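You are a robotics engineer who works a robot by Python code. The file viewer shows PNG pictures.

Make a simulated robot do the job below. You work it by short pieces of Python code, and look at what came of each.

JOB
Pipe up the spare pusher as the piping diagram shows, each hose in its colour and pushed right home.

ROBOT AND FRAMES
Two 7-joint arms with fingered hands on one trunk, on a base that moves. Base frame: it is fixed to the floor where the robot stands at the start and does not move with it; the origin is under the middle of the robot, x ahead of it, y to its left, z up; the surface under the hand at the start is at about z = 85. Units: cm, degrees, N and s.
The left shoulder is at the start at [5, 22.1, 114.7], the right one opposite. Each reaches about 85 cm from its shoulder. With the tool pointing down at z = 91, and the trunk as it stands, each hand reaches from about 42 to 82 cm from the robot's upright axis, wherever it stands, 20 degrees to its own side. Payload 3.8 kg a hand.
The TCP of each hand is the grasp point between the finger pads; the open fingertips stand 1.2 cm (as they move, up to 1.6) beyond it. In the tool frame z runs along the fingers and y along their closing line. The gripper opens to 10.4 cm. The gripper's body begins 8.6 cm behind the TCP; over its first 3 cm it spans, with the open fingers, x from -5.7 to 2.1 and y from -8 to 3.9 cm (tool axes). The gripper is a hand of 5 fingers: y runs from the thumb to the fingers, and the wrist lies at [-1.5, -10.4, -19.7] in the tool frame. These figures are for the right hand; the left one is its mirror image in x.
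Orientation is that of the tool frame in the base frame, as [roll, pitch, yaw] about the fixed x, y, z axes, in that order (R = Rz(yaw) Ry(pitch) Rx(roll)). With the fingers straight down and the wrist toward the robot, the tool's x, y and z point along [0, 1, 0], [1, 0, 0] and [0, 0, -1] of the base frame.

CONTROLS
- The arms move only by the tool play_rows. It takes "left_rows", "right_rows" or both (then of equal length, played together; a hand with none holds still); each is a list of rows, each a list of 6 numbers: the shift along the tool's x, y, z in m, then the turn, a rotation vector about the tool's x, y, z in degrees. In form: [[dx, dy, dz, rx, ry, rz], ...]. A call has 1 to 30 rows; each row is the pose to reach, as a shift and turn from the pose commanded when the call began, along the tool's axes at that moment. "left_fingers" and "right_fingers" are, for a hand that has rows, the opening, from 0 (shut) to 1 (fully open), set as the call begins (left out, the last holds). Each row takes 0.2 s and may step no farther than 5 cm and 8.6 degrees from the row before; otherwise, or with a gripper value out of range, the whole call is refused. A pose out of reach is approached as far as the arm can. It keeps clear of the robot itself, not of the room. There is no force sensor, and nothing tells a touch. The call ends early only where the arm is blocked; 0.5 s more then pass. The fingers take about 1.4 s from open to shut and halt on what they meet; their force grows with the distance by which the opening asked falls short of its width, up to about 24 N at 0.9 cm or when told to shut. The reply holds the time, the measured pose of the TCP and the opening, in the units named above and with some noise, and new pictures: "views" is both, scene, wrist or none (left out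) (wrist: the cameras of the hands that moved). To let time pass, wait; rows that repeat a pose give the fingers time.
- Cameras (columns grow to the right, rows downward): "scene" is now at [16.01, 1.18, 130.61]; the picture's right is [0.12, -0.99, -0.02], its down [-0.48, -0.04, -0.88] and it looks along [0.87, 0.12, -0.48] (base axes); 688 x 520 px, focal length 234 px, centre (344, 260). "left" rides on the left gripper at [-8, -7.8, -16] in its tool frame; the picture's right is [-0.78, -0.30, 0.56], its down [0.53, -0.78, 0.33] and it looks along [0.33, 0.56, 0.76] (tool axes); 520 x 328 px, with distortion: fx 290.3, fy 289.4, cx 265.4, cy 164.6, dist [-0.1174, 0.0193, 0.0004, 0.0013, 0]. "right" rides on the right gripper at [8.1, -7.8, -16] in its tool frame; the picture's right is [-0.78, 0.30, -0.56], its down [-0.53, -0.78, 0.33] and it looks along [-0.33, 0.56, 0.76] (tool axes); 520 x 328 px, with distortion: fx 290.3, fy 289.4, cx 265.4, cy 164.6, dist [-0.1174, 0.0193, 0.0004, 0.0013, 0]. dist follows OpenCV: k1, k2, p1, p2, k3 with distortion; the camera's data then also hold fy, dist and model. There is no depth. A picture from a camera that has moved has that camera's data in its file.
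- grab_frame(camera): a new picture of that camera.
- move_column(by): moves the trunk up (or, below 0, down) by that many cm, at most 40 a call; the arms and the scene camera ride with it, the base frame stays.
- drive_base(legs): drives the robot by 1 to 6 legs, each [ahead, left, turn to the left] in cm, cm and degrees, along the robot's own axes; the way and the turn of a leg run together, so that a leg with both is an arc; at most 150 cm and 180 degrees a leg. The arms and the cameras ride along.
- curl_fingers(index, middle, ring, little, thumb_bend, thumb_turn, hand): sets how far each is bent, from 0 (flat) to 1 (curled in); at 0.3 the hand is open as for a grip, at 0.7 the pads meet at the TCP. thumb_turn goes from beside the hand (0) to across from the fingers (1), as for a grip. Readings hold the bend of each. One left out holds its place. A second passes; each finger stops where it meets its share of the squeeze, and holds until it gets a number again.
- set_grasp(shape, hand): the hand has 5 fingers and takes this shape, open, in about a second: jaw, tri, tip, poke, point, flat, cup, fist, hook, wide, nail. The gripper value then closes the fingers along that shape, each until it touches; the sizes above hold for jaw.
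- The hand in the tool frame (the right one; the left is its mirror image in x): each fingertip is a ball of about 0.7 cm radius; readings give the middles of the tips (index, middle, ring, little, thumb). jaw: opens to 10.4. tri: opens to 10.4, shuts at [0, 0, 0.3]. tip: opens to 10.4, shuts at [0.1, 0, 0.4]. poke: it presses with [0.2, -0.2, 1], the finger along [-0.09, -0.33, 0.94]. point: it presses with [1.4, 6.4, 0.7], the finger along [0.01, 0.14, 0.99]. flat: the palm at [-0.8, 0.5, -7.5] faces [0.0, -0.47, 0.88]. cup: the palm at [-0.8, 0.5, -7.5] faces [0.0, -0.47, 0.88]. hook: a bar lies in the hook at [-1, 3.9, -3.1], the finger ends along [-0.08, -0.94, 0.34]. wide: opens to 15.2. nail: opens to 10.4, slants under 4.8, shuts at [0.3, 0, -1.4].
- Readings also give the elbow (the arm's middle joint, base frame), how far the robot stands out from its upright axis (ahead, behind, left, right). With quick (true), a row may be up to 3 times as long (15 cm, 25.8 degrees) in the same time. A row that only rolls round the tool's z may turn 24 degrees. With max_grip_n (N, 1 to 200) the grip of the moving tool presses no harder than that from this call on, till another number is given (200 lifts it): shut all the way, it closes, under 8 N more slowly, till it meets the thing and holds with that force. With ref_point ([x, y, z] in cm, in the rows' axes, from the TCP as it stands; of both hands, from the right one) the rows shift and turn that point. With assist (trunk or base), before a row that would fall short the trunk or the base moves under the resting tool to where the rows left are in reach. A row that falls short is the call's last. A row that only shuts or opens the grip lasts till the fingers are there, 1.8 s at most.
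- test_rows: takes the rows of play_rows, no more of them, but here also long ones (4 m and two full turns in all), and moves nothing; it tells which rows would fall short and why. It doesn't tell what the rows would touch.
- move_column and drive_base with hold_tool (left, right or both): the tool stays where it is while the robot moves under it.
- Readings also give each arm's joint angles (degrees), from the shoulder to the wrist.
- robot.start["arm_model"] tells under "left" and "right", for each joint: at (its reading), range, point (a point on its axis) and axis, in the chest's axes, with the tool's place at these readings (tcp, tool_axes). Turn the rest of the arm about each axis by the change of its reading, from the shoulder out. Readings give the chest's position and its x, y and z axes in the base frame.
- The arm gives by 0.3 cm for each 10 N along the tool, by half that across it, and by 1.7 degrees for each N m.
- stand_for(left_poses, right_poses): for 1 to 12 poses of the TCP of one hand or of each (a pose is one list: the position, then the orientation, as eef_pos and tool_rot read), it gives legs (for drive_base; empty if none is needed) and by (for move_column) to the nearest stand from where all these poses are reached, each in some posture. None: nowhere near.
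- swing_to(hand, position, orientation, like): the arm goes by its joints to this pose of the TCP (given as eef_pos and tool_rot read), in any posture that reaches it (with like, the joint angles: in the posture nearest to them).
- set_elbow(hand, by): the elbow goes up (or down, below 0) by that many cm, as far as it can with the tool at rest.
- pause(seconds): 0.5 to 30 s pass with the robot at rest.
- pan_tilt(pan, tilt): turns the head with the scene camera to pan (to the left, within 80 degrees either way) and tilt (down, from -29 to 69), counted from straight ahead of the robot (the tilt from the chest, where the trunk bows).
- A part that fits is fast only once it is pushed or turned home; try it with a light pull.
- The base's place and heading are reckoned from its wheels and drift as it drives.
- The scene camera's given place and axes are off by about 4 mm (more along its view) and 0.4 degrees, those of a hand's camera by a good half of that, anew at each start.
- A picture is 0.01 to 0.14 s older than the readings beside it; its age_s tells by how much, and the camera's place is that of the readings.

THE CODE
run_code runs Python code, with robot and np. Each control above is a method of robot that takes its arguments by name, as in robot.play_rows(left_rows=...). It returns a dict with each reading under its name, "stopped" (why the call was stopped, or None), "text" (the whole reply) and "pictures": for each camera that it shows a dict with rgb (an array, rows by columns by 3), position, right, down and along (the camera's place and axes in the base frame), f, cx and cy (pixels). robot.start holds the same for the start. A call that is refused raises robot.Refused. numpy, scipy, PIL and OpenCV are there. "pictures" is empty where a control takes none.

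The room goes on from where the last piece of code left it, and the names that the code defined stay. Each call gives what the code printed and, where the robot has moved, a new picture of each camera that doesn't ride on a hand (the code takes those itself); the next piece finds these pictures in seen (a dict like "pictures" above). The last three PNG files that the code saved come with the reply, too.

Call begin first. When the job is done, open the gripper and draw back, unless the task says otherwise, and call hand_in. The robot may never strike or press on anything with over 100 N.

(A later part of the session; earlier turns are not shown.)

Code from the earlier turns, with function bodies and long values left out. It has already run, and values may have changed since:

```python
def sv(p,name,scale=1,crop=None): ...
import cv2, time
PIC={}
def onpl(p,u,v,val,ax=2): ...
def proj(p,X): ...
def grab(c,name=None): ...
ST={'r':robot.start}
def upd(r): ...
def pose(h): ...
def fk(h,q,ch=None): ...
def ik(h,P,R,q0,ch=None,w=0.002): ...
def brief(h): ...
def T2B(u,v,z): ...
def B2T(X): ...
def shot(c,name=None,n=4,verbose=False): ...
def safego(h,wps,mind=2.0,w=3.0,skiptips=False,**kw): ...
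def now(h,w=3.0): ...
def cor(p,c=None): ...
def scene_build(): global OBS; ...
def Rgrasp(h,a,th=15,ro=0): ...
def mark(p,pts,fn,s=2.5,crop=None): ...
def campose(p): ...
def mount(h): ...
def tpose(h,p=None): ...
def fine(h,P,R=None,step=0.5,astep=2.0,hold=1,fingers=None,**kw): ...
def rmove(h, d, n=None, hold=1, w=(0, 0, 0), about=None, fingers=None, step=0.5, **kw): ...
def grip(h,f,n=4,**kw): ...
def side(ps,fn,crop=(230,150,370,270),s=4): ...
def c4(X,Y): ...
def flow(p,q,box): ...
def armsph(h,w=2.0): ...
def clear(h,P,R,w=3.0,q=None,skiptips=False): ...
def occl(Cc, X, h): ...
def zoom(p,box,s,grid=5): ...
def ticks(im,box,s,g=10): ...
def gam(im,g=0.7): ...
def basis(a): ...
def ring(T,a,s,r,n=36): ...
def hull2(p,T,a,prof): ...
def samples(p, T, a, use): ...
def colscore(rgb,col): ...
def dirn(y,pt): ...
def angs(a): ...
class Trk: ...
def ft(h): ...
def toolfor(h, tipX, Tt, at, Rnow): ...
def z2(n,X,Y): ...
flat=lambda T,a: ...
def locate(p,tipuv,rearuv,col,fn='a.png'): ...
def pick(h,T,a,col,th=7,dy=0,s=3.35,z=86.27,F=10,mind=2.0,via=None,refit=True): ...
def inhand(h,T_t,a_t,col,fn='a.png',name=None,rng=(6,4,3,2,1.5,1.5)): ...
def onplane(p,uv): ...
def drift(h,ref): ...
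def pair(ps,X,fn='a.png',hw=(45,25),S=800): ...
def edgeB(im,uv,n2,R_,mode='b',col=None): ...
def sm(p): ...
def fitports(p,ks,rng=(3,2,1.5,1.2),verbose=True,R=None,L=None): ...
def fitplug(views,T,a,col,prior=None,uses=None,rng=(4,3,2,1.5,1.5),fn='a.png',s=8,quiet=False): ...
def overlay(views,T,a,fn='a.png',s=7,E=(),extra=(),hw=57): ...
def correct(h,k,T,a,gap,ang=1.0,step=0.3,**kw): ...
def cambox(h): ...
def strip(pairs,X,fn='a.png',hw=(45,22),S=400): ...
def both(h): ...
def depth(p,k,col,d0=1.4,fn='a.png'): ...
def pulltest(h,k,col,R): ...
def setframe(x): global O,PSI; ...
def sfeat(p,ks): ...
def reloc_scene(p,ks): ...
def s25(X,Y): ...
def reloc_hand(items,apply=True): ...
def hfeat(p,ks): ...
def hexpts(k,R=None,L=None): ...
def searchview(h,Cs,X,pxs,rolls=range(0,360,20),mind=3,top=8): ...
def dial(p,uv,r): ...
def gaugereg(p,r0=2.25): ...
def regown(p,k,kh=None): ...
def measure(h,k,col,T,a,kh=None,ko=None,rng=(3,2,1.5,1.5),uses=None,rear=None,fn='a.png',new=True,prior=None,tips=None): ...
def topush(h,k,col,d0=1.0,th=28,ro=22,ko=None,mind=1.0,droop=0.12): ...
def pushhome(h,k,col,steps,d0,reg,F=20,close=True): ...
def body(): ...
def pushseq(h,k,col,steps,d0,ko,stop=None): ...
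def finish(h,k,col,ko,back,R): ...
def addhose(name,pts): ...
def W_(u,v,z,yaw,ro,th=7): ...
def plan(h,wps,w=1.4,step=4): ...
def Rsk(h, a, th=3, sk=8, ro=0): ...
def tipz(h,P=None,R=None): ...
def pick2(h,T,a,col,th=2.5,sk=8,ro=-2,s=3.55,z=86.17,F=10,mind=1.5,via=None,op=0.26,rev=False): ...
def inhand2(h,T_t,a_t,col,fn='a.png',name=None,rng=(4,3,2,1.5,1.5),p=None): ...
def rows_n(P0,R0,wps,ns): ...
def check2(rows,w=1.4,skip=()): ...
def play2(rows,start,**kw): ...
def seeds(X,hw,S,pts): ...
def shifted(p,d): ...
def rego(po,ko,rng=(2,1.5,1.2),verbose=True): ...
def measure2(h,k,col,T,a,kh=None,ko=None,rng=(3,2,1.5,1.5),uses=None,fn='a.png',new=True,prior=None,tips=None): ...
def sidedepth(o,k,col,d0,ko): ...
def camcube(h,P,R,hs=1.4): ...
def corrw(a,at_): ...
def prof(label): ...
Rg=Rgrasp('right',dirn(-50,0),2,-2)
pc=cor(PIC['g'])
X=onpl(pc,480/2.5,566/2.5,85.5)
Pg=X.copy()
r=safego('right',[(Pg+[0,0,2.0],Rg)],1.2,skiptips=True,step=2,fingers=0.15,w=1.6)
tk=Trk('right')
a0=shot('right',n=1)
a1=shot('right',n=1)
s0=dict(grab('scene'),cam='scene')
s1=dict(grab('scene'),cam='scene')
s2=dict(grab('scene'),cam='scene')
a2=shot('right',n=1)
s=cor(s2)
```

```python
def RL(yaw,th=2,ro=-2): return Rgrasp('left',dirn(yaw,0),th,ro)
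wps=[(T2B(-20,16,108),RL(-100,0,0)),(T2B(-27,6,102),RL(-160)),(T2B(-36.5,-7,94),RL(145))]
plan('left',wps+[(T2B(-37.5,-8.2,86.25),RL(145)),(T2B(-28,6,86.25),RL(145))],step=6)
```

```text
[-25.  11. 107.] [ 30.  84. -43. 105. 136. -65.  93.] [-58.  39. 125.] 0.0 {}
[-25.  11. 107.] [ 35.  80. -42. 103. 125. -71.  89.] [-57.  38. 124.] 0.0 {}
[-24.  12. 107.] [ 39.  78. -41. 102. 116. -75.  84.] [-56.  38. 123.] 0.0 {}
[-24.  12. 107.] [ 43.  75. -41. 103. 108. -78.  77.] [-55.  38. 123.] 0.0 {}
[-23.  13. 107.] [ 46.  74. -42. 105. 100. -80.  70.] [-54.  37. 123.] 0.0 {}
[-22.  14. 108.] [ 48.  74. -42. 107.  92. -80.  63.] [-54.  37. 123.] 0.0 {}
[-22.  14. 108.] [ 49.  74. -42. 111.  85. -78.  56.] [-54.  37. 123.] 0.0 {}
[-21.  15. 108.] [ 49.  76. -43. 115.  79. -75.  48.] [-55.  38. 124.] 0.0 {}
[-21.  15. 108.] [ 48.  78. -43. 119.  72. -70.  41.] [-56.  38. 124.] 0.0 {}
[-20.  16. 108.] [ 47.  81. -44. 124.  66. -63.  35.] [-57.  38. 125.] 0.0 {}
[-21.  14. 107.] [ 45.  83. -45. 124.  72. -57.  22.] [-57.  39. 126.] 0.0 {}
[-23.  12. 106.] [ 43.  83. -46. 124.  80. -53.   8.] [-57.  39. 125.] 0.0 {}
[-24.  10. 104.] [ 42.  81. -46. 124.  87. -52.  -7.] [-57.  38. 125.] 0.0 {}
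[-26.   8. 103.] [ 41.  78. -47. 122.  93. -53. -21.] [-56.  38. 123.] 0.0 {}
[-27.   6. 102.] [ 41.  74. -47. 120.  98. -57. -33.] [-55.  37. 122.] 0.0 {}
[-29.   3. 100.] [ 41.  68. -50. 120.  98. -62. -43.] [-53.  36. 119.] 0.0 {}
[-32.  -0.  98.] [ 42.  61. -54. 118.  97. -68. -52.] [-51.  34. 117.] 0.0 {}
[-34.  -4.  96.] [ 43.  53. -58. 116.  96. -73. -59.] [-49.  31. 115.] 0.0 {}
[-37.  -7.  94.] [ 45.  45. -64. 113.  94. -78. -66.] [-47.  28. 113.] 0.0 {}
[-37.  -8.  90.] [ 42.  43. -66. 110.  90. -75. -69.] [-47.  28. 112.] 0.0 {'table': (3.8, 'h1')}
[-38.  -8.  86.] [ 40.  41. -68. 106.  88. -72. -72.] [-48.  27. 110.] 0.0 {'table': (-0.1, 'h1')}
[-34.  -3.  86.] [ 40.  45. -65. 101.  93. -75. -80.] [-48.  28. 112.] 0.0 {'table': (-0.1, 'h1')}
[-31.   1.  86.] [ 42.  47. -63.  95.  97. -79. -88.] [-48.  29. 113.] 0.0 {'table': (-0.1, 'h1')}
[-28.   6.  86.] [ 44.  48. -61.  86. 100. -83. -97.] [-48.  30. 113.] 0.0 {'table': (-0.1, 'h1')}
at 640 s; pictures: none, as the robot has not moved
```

```python
r=safego('left',wps,4,fingers=0.17); assert r
upd(robot.pause(seconds=0.5)); brief('right'); p=shot('left','g',1); im=np.array(p['rgb']); c=proj(cor(p),T2B(-37.5,-8.2,85.5)); print(c)
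cv2.circle(im,(int(c[0]),int(c[1])),3,(0,255,0),1); sv(dict(rgb=im),'a.png',2.5)
```

```text
path: worst clearance ('table', 7.7, 'h2', 32) ik err 0.01 q end [ 44.55  44.71 -63.13 113.08  93.59 -78.73 -66.22]
left pos [48.41, -8.22, 93.76] rot [178.3, 1.8, -28.7] w 1.92 q [43.2, 44.1, -61.8, 113.0, 92.4, -79.5, -66.2] elb [34.11, 25.57, 112.35] t 650.4
right pos [67.11, -27.94, 86.43] rot [178.1, -2.1, -43.3] w 0.0 q [80.2, 9.8, -116.1, 53.2, -82.2, 99.7, 3.1] elb [51.92, -38.41, 121.33] t 650.9
[315.18 224.15]
at 651 s; pictures: scene, a.png
```

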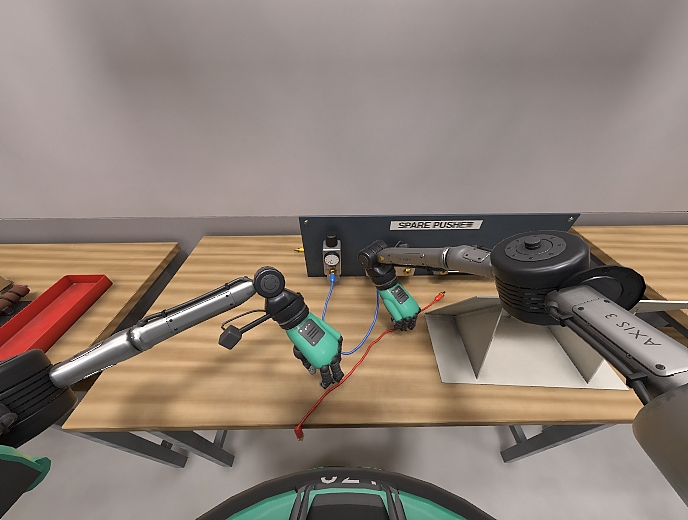

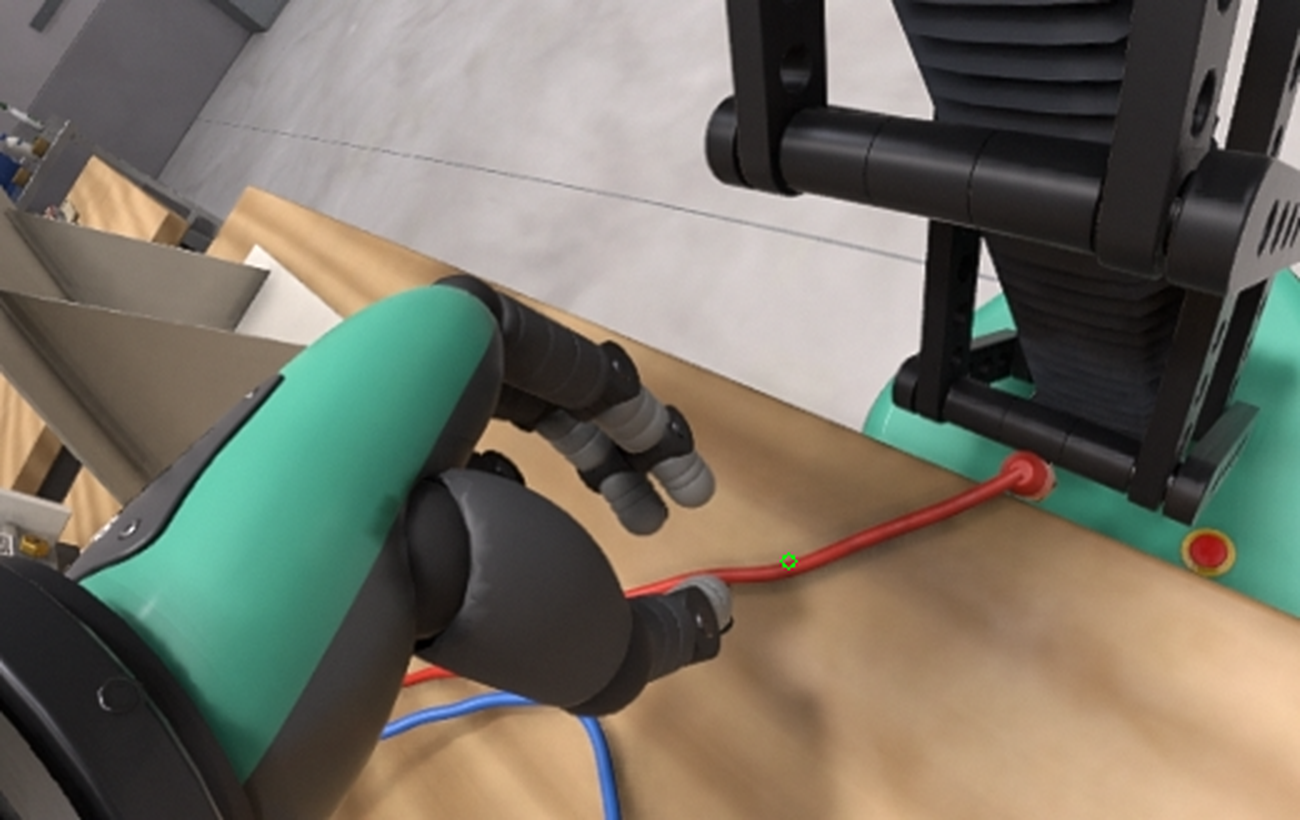

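```python
s=cor(dict(shot('scene',n=3),cam='scene')); pc=cor(PIC['g'])
im=s['rgb'].astype(float); red=im[...,0]-0.5*(im[...,1]+im[...,2])-0.35*im[...,1]
pl=[]
for y in range(352,424,2):
    row=red[y,285:380]; x=row.argmax(); w_=np.clip(row[max(0,x-3):x+4]-row[x]*0.4,0,None); pl.append((285+max(0,x-3)+(w_*np.arange(len(w_))).sum()/w_.sum()+0.5,y+0.5))
pl=np.array(pl); dense=np.c_[np.interp(np.arange(352,423,.1),pl[:,1],pl[:,0]),np.arange(352,423,.1)]
for px in [(650,589),(760,574),(820,556),(900,526),(985,492)]:
    best=min(((np.linalg.norm(dense-proj(s,onpl(pc,px[0]/2.5,px[1]/2.5,z)),axis=1).min(),z) for z in np.arange(84.5,89,.1)))
    print(px,round(best[1],1),round(best[0],2),B2T(onpl(pc,px[0]/2.5,px[1]/2.5,best[1])))
print(B2T(onpl(pc,1100/2.5,532/2.5,85.2)),B2T(onpl(pc,800/2.5,408/2.5,85.2)))
```

```text
(650, 589) 85.4 0.03 [-33.7  -12.94  85.4 ]
(760, 574) 85.2 0.09 [-36.53  -9.08  85.2 ]
(820, 556) 85.5 0.09 [-38.21  -7.19  85.5 ]
(900, 526) 85.4 0.14 [-40.43  -5.18  85.4 ]
(985, 492) 85.4 0.09 [-42.67  -3.17  85.4 ]
[-42.96   0.43  85.2 ] [-42.92 -11.09  85.2 ]
at 651 s; pictures: none, as the robot has not moved
```

```python
Rn=RL(140); Pn=T2B(-37.9,-7.5,86.33)
r=safego('left',[(Pn+[0,0,2.2],Rn)],1.2,skiptips=True,step=2); assert r
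tl=Trk('left')
for dz in(0.6,0): tl.to(Pn+[0,0,dz],Rn)
a0=shot('left',n=1); grip('left',0.0,6,max_grip_n=3); a1=shot('left',n=1)
grip('right',0.2,4); P,R=pose('right'); r=safego('right',[(P+[0,0,8],R)],-0.5,step=2)
a2=shot('left',n=1); side([a0,a1,a2],'c.png',(200,100,520,328),1.7)
```

```text
path: worst clearance ('table', 3.8, 'h7', 1) ik err 0.0 q end [ 39.93  41.49 -66.02 108.2   88.99 -77.74 -73.88]
left pos [46.75, -8.97, 88.55] rot [177.9, 2.1, -34.0] w 1.92 q [39.8, 41.1, -65.8, 108.1, 88.9, -78.1, -73.7] elb [33.79, 24.27, 110.33] t 651.9
to [-37.9   -7.5   86.93] meas-target [ 0.04 -0.01  0.02] [ 0.05 -0.17  0.01] [-0.05  0.08 -0.06] w 1.92
to [-37.9   -7.5   86.33] meas-target [ 0.01 -0.01  0.01] [ 0.17 -0.08  0.04] [-0.04  0.26 -0.02] w 1.92
grip 0.0 [0.71, 0.7, 0.98, 0.99, 0.7, 1.0] [[-0.82, -0.1, 0.33], [0.9, 0.3, 0.54], [0.02, -0.66, 0.47]]
grip 2.43 [0.61, 0.63, 0.98, 0.99, 0.61, 1.0] [[0.73, 1.89, 0.36], [-0.92, 1.66, 0.45], [-0.03, -1.62, 0.18]]
path: worst clearance ('table', 2.5, 'h1', 0) ik err 0.01 q end [  88.86   15.32 -113.55   64.41  -79.38  105.73    7.11]
right pos [67.41, -28.31, 94.14] rot [178.2, -2.3, -43.5] w 2.08 q [88.7, 15.7, -113.2, 64.8, -79.5, 105.9, 7.3] elb [52.86, -41.31, 125.79] t 659.3
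at 659 s; pictures: scene, c.png
```

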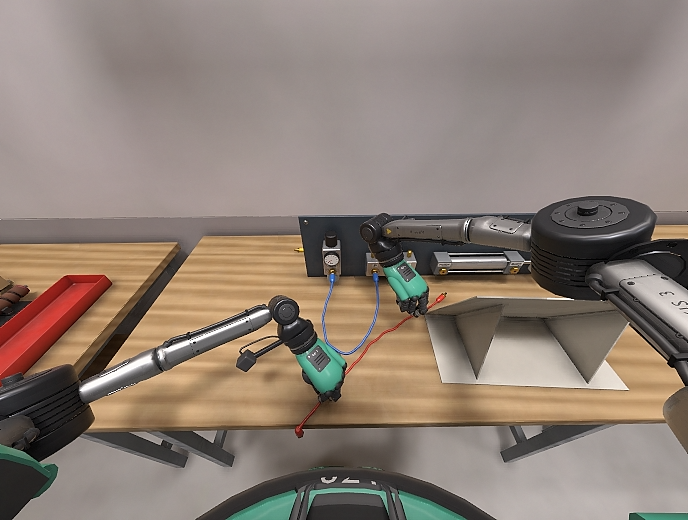

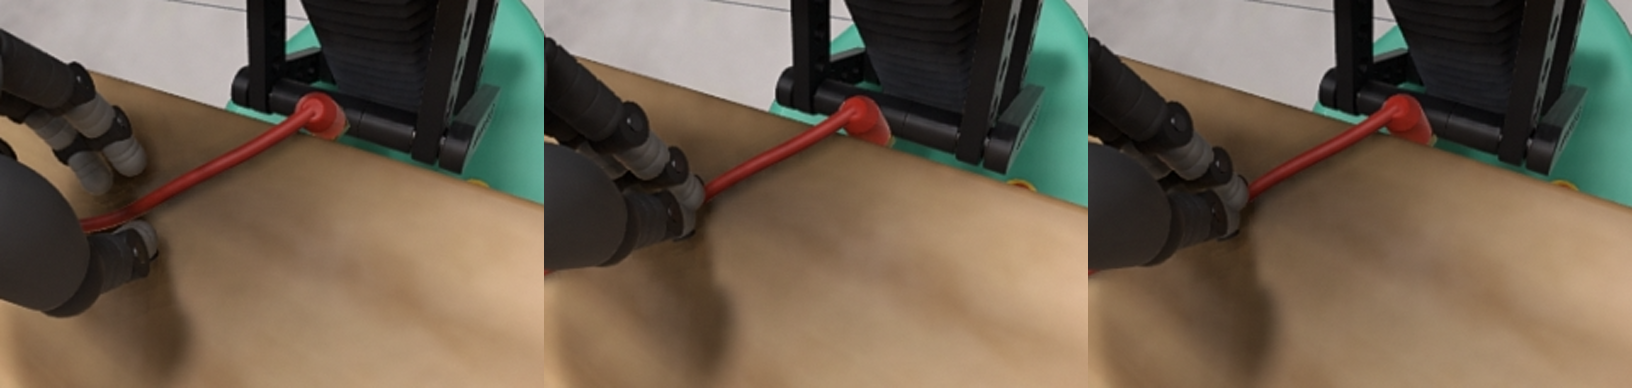

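```python
ps=[]
for uv in [(-35.2,-5.0),(-32.5,-2.0)]:
    tl.to(T2B(*uv,86.33),step=0.5); ps.append(shot('left',n=1))
side(ps,'c.png',(200,100,520,328),2.4)
```

```text
to [-35.2   -5.    86.33] meas-target [ 0.03 -0.32  0.27] [-0.1  -0.28  0.26] [-0.25  0.14 -0.11] w 0.0
to [-32.5   -2.    86.33] meas-target [-0.06 -0.09  0.28] [-0.09 -0.24  0.27] [-0.19  0.13 -0.21] w 0.0
at 663 s; pictures: scene, c.png
```

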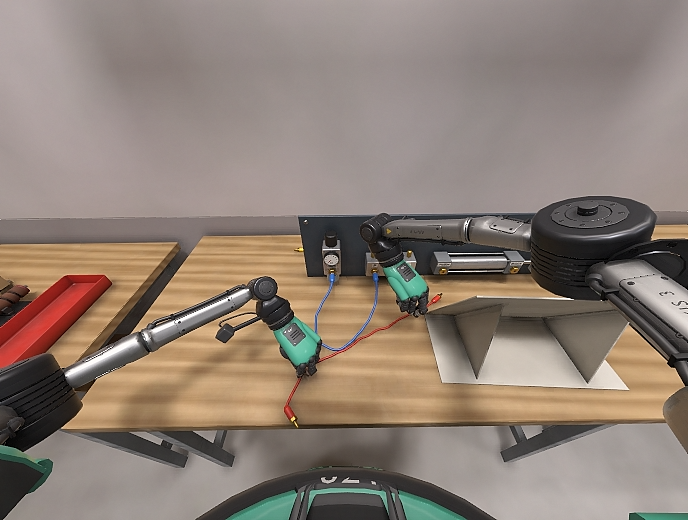

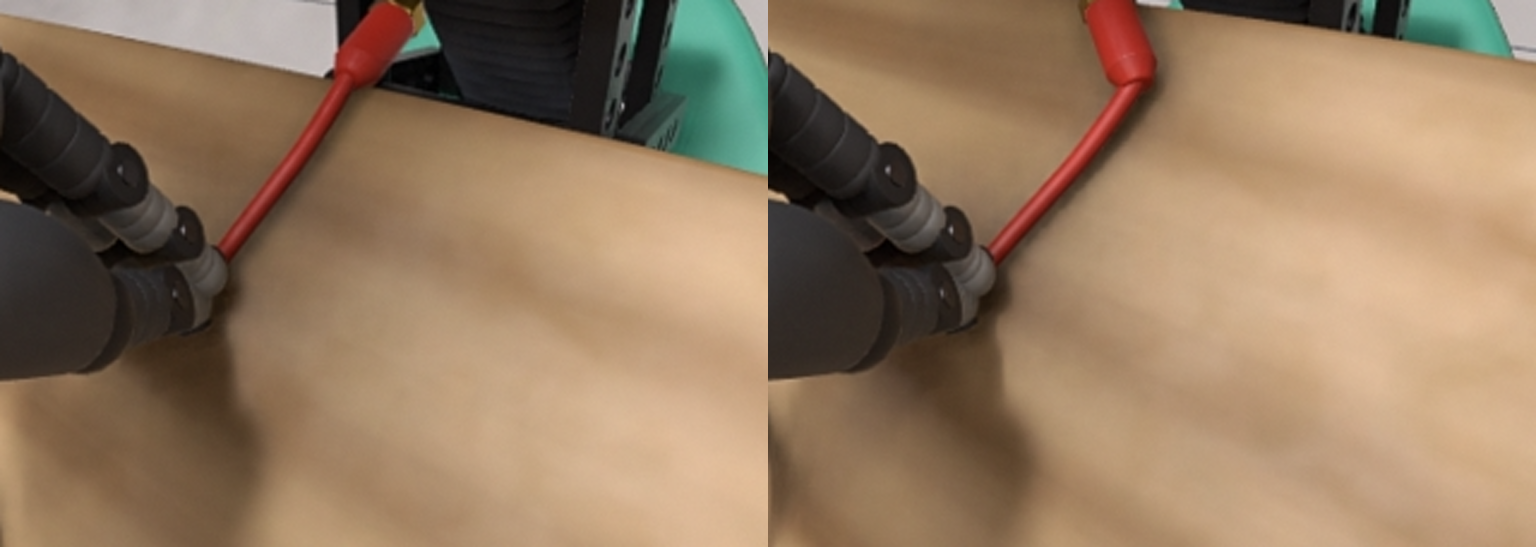

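```python
s=cor(dict(shot('scene',n=3),cam='scene')); sv(s,'a.png',6.5,(270,270,460,435)); sv(shot('left',n=1),'b.png',2); sv(shot('right',n=1),'c.png',2)
```

```text
at 663 s; pictures: a.png, b.png, c.png
```

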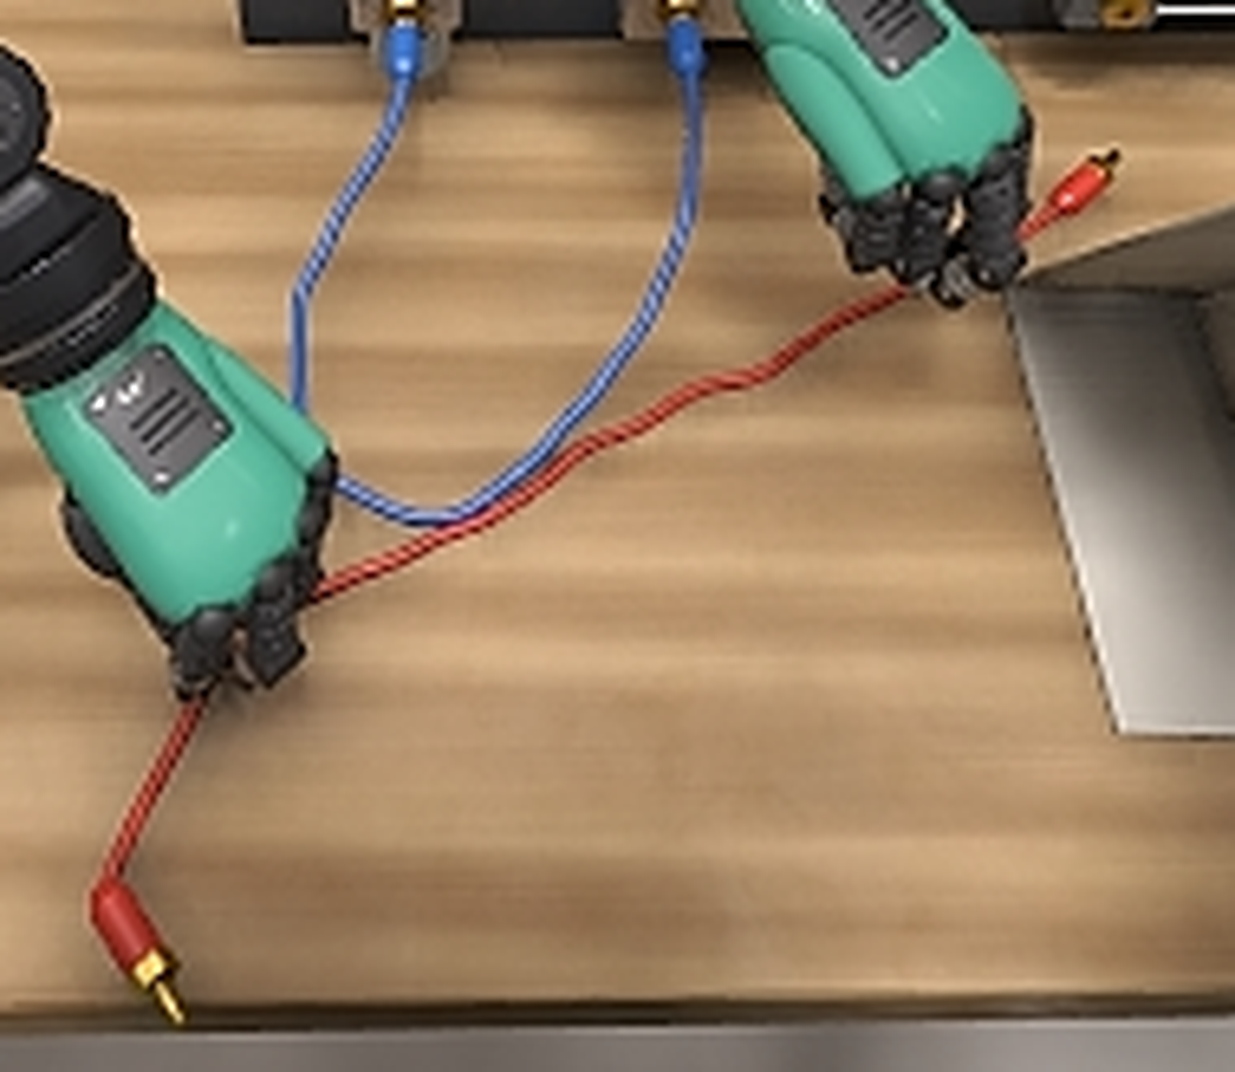

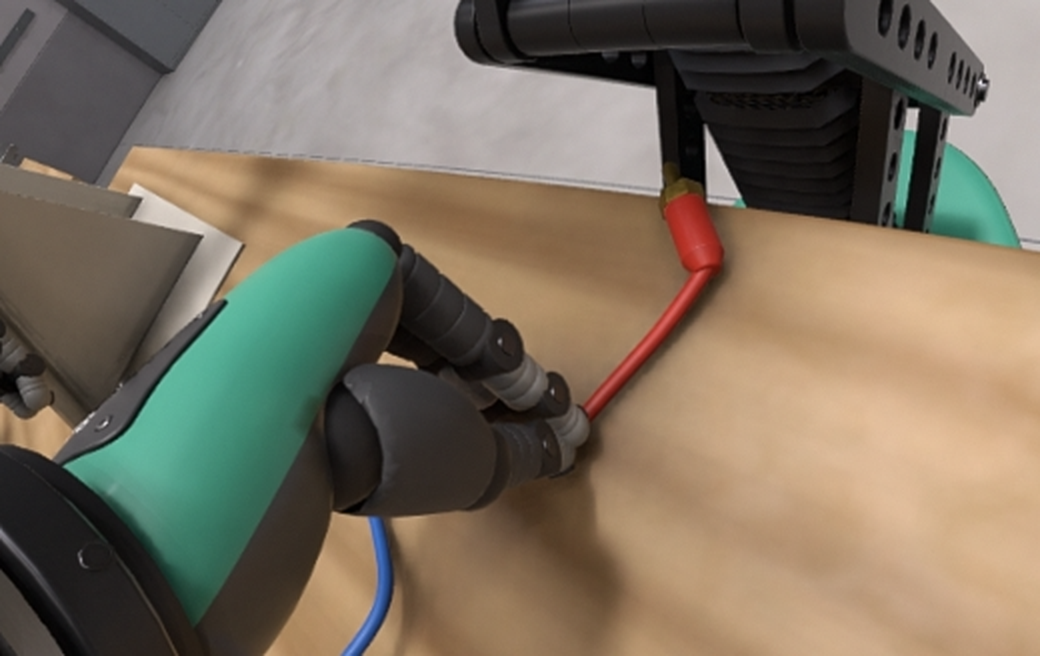

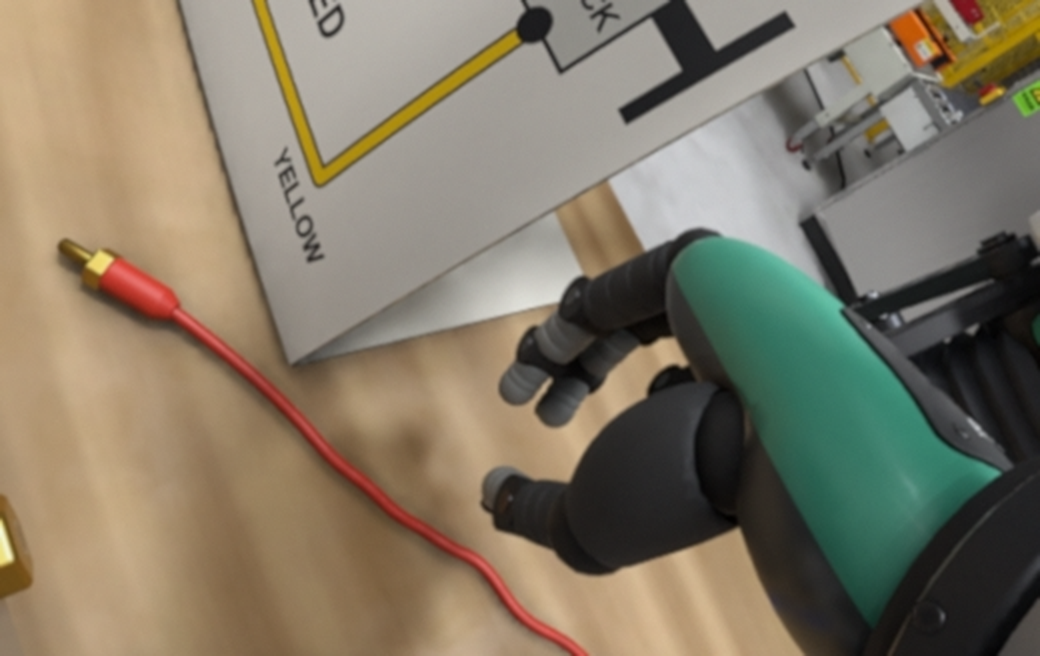

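```python
plan('left',[(T2B(-31,4,86.33),RL(125)),(T2B(-30.5,9,86.33),RL(115))],step=6)
tl.to(T2B(-31.2,3.5,86.33),RL(125),step=0.6,astep=2)
tl.to(T2B(-30.8,8.5,86.33),RL(115),step=0.6,astep=2)
sv(shot('left',n=1),'b.png',2); sv(shot('right','g',n=1),'c.png',2)
```

```text
[-32.   1.  86.] [ 44.  43. -64.  92.  96. -87. -96.] [-47.  28. 112.] 0.0 {'table': (0.1, 'h1')}
[-31.   4.  86.] [  46.   44.  -65.   89.   96.  -92. -105.] [-46.  28. 113.] 0.0 {'table': (-0.0, 'h1')}
[-31.   9.  86.] [  47.   46.  -66.   86.   95.  -98. -118.] [-46.  29. 114.] 0.0 {'table': (-0.0, 'h1')}
to [-31.2    3.5   86.33] meas-target [ 0.07 -0.03  0.26] [ 0.13 -0.18  0.32] [ 0.06 -0.22  0.03] w 0.0
to [-30.8    8.5   86.33] meas-target [ 0.04 -0.17  0.24] [ 0.09 -0.2   0.11] [-0.05 -0.31  0.14] w 0.0
at 668 s; pictures: scene, b.png, c.png
```

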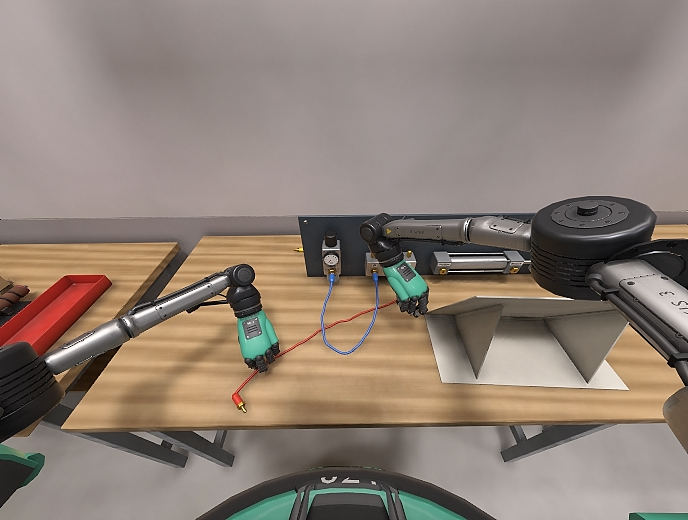

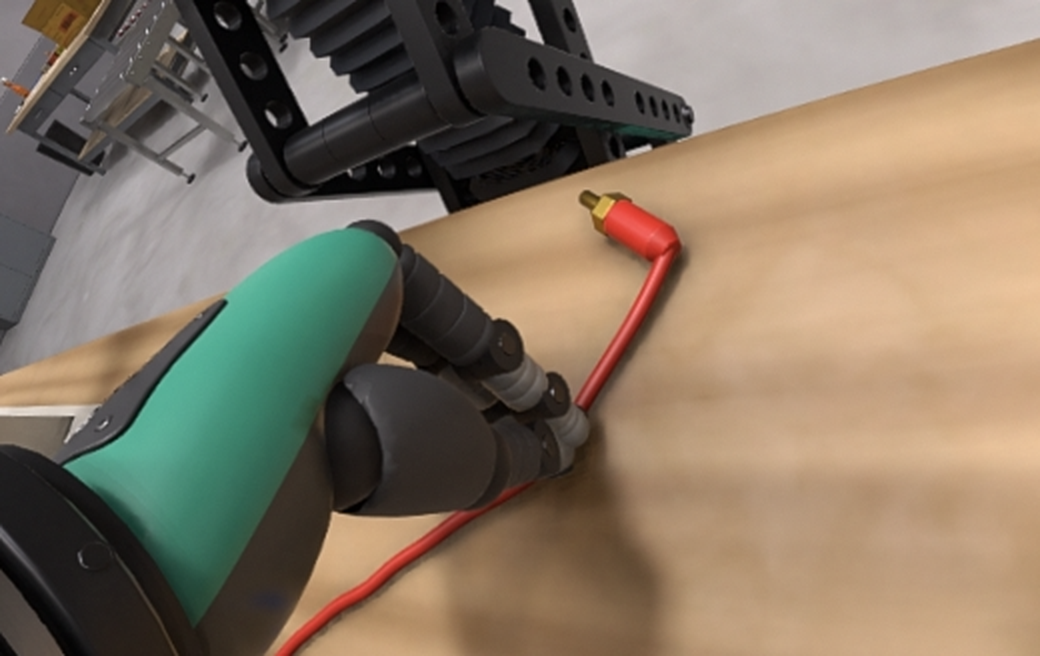

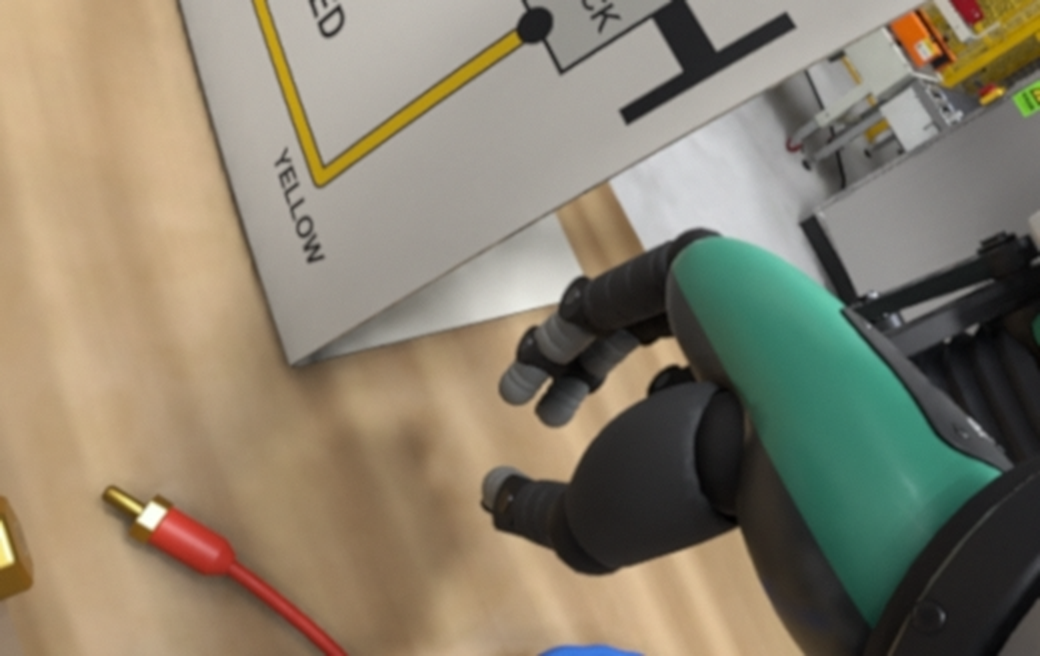

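```python
plan('left',[(T2B(-29,20,86.33),RL(120)),(T2B(-26,36,86.33),RL(125))],step=6)
tl.to(T2B(-29.5,17,86.33),RL(118),step=0.8,astep=2); s0=dict(grab('scene'),cam='scene')
tl.to(T2B(-28,26,86.33),RL(122),step=0.8,astep=2); s1=dict(grab('scene'),cam='scene')
side([s0,s1],'c.png',(160,270,420,430),3)
```

```text
[-30.  14.  86.] [  46.   51.  -64.   83.   96.  -99. -123.] [-48.  31. 115.] 0.0 {'table': (0.1, 'h1')}
[-29.  20.  86.] [  47.   54.  -63.   77.   97. -101. -130.] [-48.  32. 116.] 0.0 {'table': (-0.0, 'h1')}
[-28.  25.  86.] [  48.   55.  -62.   68.   96. -103. -138.] [-48.  32. 116.] 0.0 {'table': (-0.0, 'h1')}
[-27.  31.  86.] [  51.   54.  -63.   55.   94. -106. -147.] [-47.  32. 117.] 0.0 {'table': (-0.0, 'h1')}
[-26.  36.  86.] [  57.   48.  -65.   34.   90. -108. -160.] [-44.  29. 117.] 0.0 {'table': (-0.0, 'h1')}
to [-29.5   17.    86.33] meas-target [ 0.25 -0.08  0.19] [ 0.17 -0.14  0.12] [ 0.16 -0.11  0.02] w 0.0
to [-28.    26.    86.33] meas-target [-0.1  -0.11  0.22] [-0.01 -0.2   0.15] [ 0.03 -0.02  0.01] w 0.0
at 674 s; pictures: scene, c.png
```

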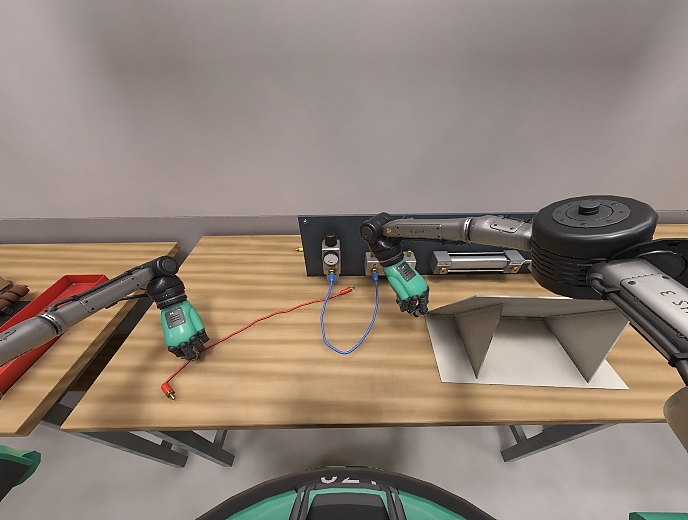

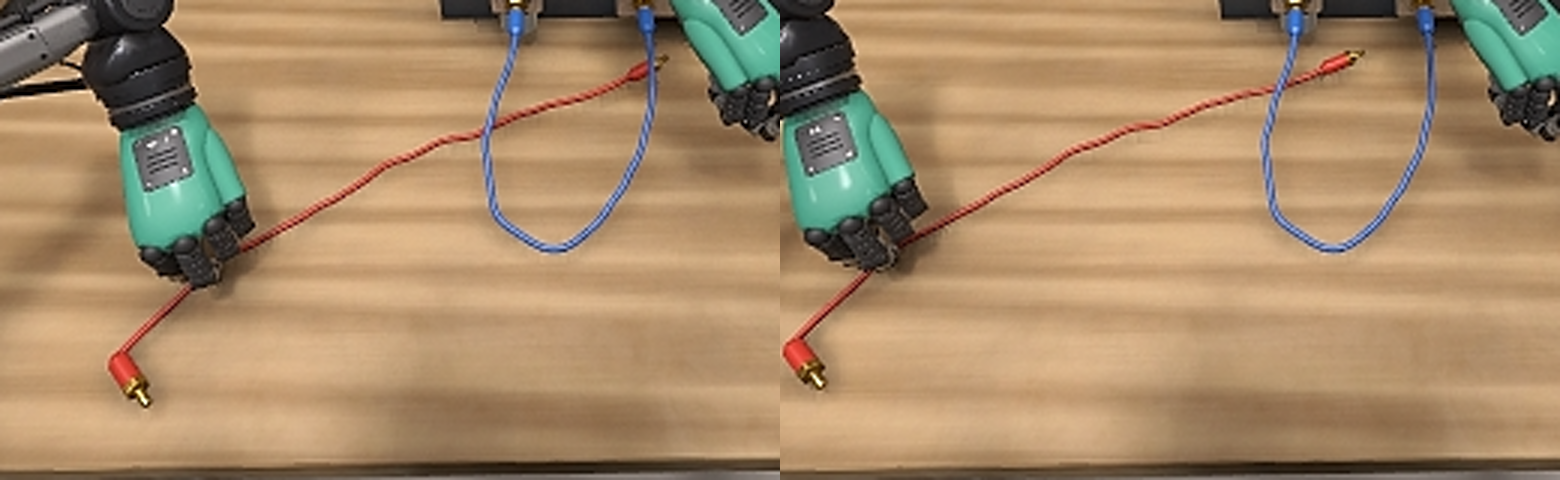

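```python
grip('left',0.2,4); tl.by([0,0,3],step=1)
s=cor(dict(shot('scene',n=2),cam='scene'))
for px in [(354,287),(340,293),(320,299),(300,306),(276,314),(255,323),(230,337)]: print(px,B2T(onpl(s,*px,85.6)))
wps=[(T2B(-27,24,96),RL(130)),(T2B(-22,16,98),RL(200)),(T2B(-15,6,95),RL(-75))]
plan('left',wps+[(T2B(-15,6,86.3),RL(-75)),(T2B(-27,20,86.3),RL(-65))],step=7)
```

```text
grip 2.11 [0.63, 0.62, 0.95, 0.96, 0.62, 1.0] [[-0.74, 1.65, 0.32], [0.78, 1.77, 0.47], [-0.02, -1.98, 0.37]]
to [-27.99  25.97  89.39] meas-target [-0.24  0.41 -0.29] [-0.25  0.37 -0.27] [0.27 0.06 0.09] w 2.08
(354, 287) [ -6.05 -15.89  85.6 ]
(340, 293) [ -8.46 -11.33  85.6 ]
(320, 299) [-10.72  -5.14  85.6 ]
(300, 306) [-13.24   0.72  85.6 ]
(276, 314) [-15.96   7.38  85.6 ]
(255, 323) [-18.86  12.71  85.6 ]
(230, 337) [-23.06  18.3   85.6 ]
[-28.  25.  93.] [  51.   61.  -59.   75.  101. -107. -129.] [-49.  34. 119.] 0.0 {}
[-27.  24.  96.] [  53.   62.  -57.   78.  105. -108. -122.] [-49.  34. 119.] 0.0 {}
[-26.  22.  96.] [  51.   63.  -55.   80.  109. -101. -110.] [-50.  35. 120.] 0.0 {}
[-25.  21.  97.] [ 49.  66. -54.  83. 113. -93. -99.] [-51.  35. 120.] 0.0 {}
[-24.  19.  97.] [ 47.  69. -53.  88. 115. -82. -86.] [-52.  36. 120.] 0.0 {}
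[-23.  18.  98.] [ 45.  72. -52.  93. 114. -71. -73.] [-54.  37. 121.] 0.0 {}
[-22.  16.  98.] [ 44.  75. -53. 100. 111. -60. -58.] [-55.  37. 122.] 0.0 {}
[-21.  14.  98.] [ 43.  76. -54. 105. 101. -49. -38.] [-55.  37. 122.] 0.0 {}
[-20.  13.  97.] [ 43.  75. -55. 110.  84. -43. -12.] [-55.  37. 122.] 0.0 {}
[-19.  11.  97.] [ 41.  72. -55. 114.  63. -45.  17.] [-54.  37. 120.] 0.0 {}
[-17.   9.  96.] [ 39.  66. -53. 116.  45. -54.  40.] [-53.  35. 118.] 0.0 {}
[-16.   8.  96.] [ 40.  58. -54. 115.  32. -66.  57.] [-51.  33. 115.] 0.0 {}
[-15.   6.  95.] [ 41.  48. -55. 112.  23. -79.  70.] [-48.  30. 113.] 0.0 {}
[-15.   6.  91.] [ 38.  47. -57. 108.  19. -74.  72.] [-49.  29. 112.] 0.0 {'table': (4.3, 'h1')}
[-15.   6.  86.] [ 36.  45. -59. 102.  15. -69.  74.] [-49.  28. 110.] 0.0 {'table': (-0.0, 'h1')}
[-19.  11.  86.] [ 30.  56. -58. 111.  14. -68.  80.] [-53.  32. 113.] 0.0 {'table': (-0.0, 'h1')}
[-23.  15.  86.] [ 24.  67. -57. 118.  14. -65.  87.] [-56.  36. 116.] 0.0 {'table': (-0.0, 'h1')}
[-27.  20.  86.] [ 19.  78. -58. 123.  12. -60.  96.] [-59.  38. 121.] 0.0 {'table': (-0.0, 'h1')}
at 678 s; pictures: scene
```

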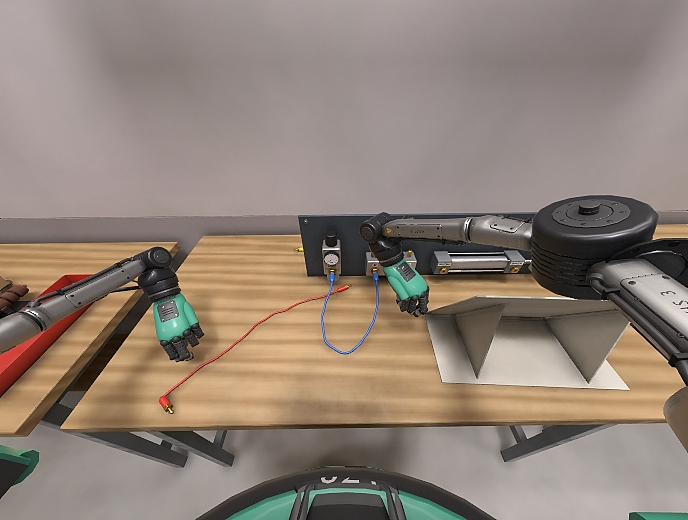

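```python
wps=[(T2B(-27,24,96),RL(130)),(T2B(-22,16,98),RL(200)),(T2B(-15,5,94),RL(-70))]
r=safego('left',wps,3,fingers=0.16); assert r
upd(robot.pause(seconds=0.5)); p=shot('left','g',1); im=np.array(p['rgb']); c=proj(cor(p),T2B(-15,5,85.5)); print(c)
cv2.circle(im,(int(c[0]),int(c[1])),3,(0,255,0),1); sv(dict(rgb=im),'a.png',2.5)
```

```text
path: worst clearance ('table', 5.1, 'h2', 0) ik err 0.03 q end [ 41.31  44.95 -56.62 109.93  19.54 -82.66  75.69]
left pos [68.44, 6.04, 94.12] rot [177.7, 2.3, 116.1] w 1.81 q [43.5, 45.9, -59.5, 109.8, 20.4, -81.8, 77.4] elb [33.86, 25.99, 112.79] t 685.1
[321.19 242.52]
at 686 s; pictures: scene, a.png
```

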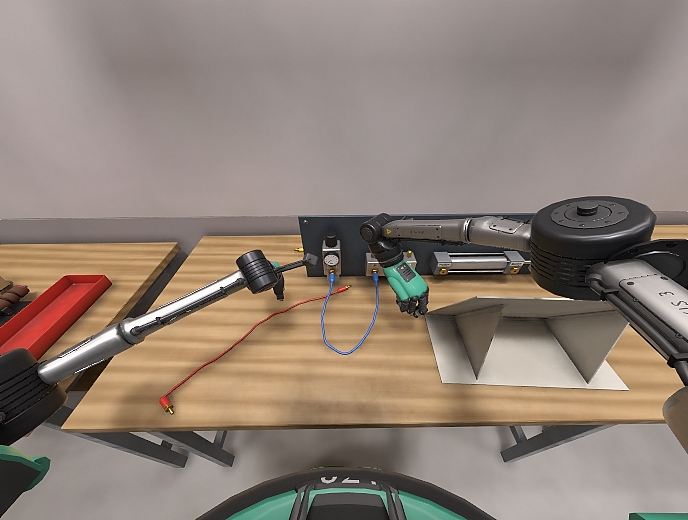

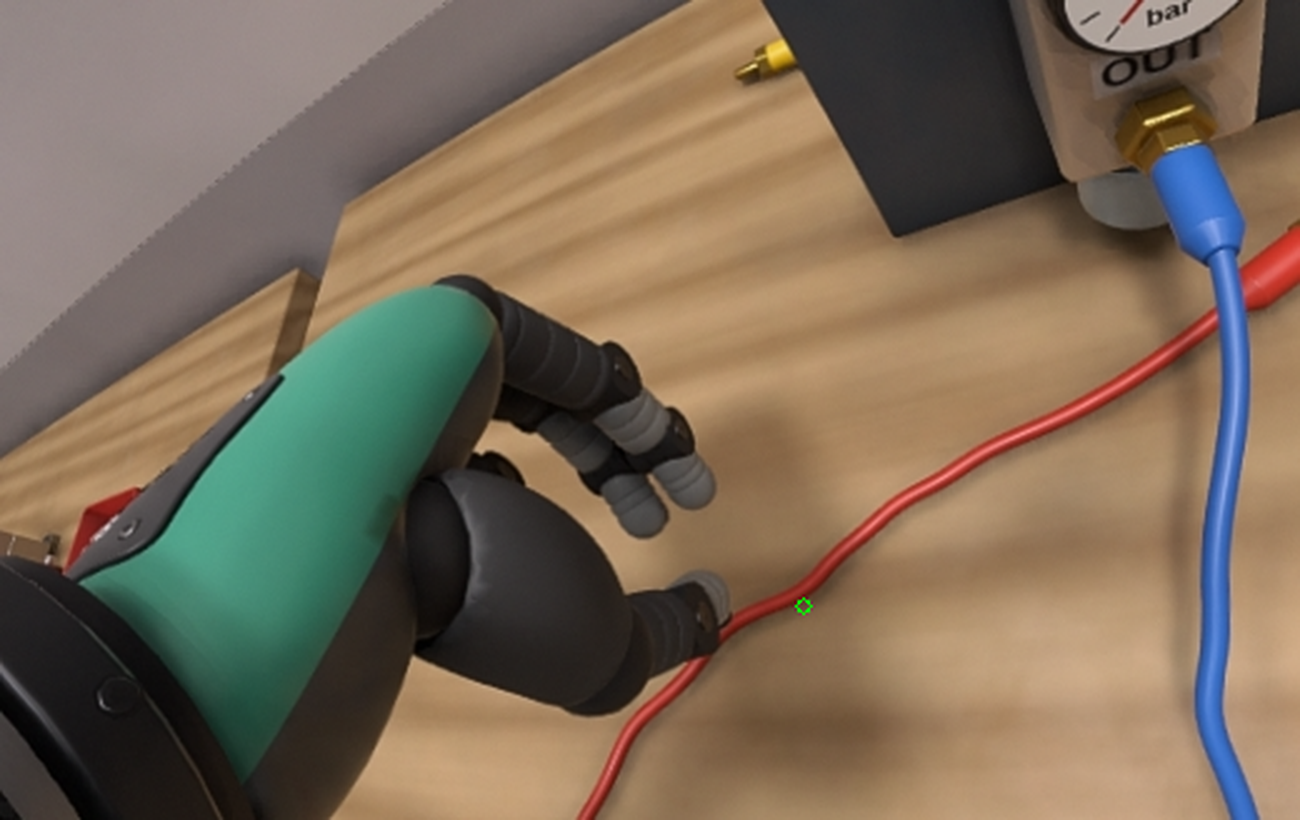

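```python
pc=cor(PIC['g']); X=onpl(pc,850/2.5,546/2.5,85.5); X2=onpl(pc,890/2.5,508/2.5,85.5); print(B2T(X),angs(X2-X))
Pn=X.copy(); Pn[2]=86.38; Rn=RL(-62)
r=safego('left',[(Pn+[0,0,2.2],Rn)],1.2,skiptips=True,step=2); assert r
tl=Trk('left')
for dz in(0.6,0): tl.to(Pn+[0,0,dz],Rn)
grip('left',0.0,6,max_grip_n=3)
tl.to(T2B(-13.5,7,86.38),RL(-88),step=0.6,astep=2.5); s0=dict(grab('scene'),cam='scene')
tl.to(T2B(-14,12,86.38),RL(-100),step=0.6,astep=2.5); s1=dict(grab('scene'),cam='scene')
side([s0,s1],'c.png',(110,260,400,435),2.7)
```

```text
[-13.08   3.1   85.5 ] (np.float64(-54.101938681886494), np.float64(0.0))
path: worst clearance ('table', 3.9, 'h7', 2) ik err 0.0 q end [ 42.49  36.01 -62.65  97.25  13.2  -82.1   84.85]
left pos [70.33, 4.2, 88.67] rot [178.7, 1.9, 124.3] w 1.81 q [43.1, 36.1, -63.0, 97.2, 14.2, -82.4, 84.9] elb [36.17, 22.22, 110.45] t 686.7
to [-13.08   3.1   86.98] meas-target [ 0.14 -0.07 -0.16] [ 0.17  0.   -0.19] [ 0.25 -0.39 -0.  ] w 1.81
to [-13.08   3.1   86.38] meas-target [ 0.03 -0.01  0.04] [ 0.05 -0.04  0.05] [-0.05 -0.03  0.01] w 1.81
grip 0.01 [0.71, 0.71, 0.98, 0.99, 0.7, 1.0] [[-0.95, -0.05, 0.28], [0.89, 0.16, 0.51], [0.05, -0.64, 0.36]]
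to [-13.5    7.    86.38] meas-target [ 0.06 -0.1   0.02] [-0.   -0.26  0.19] [-0.33 -0.27  0.31] w 0.01
to [-14.    12.    86.38] meas-target [0.08 0.08 0.12] [-0.04 -0.01  0.07] [-0.17  0.03  0.13] w 0.01
at 696 s; pictures: scene, c.png
```

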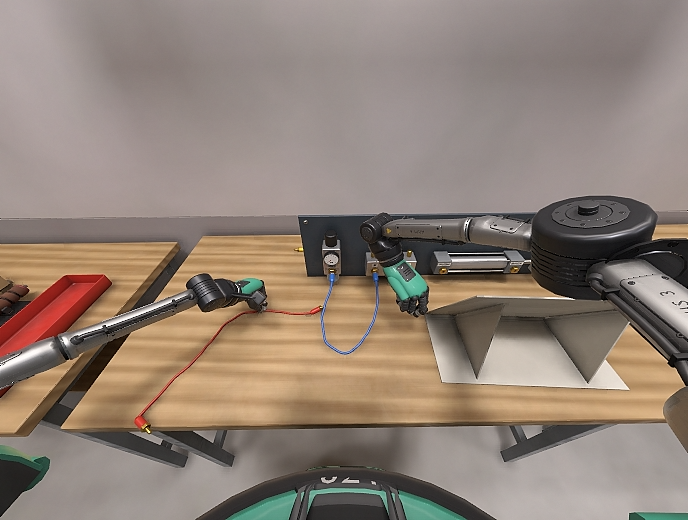

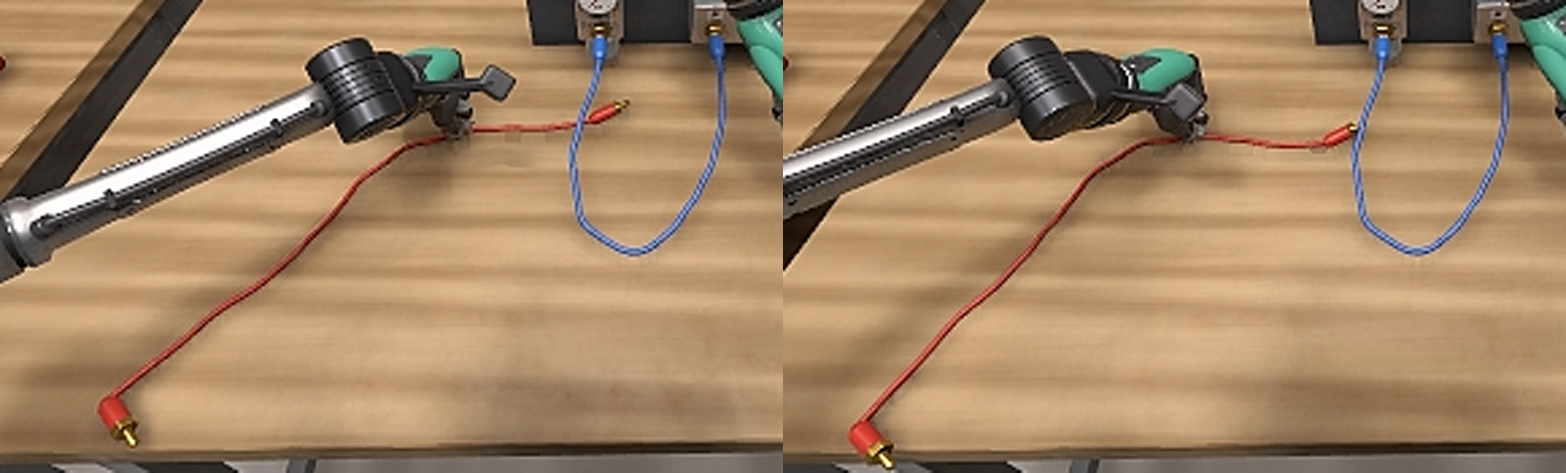

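```python
tl.to(T2B(-7,15,86.38),RL(-105),step=0.6,astep=2.5); s0=dict(grab('scene'),cam='scene'); now('left',1)
sv(s0,'c.png',4,(110,260,400,435))
```

```text
to [-7.   15.   86.38] meas-target [-0.12  0.03  0.03] [-0.06 -0.1   0.11] [-0.01  0.01  0.03] w 0.01
  now [-7.06 14.9  86.49] {'panel': (12.8, 'h5'), 'reg': (17.4, 'h22'), 'valve': (29.6, 'h22'), 'cyl': (49.5, 'h22'), 'stand': (42.7, 'h22'), 'blue': (19.1, 'h22'), 'table': (0.2, 'h1'), 'wall': (25.2, 'h13'), 'arm': (22.7, '22-21')}
at 699 s; pictures: scene, c.png
```

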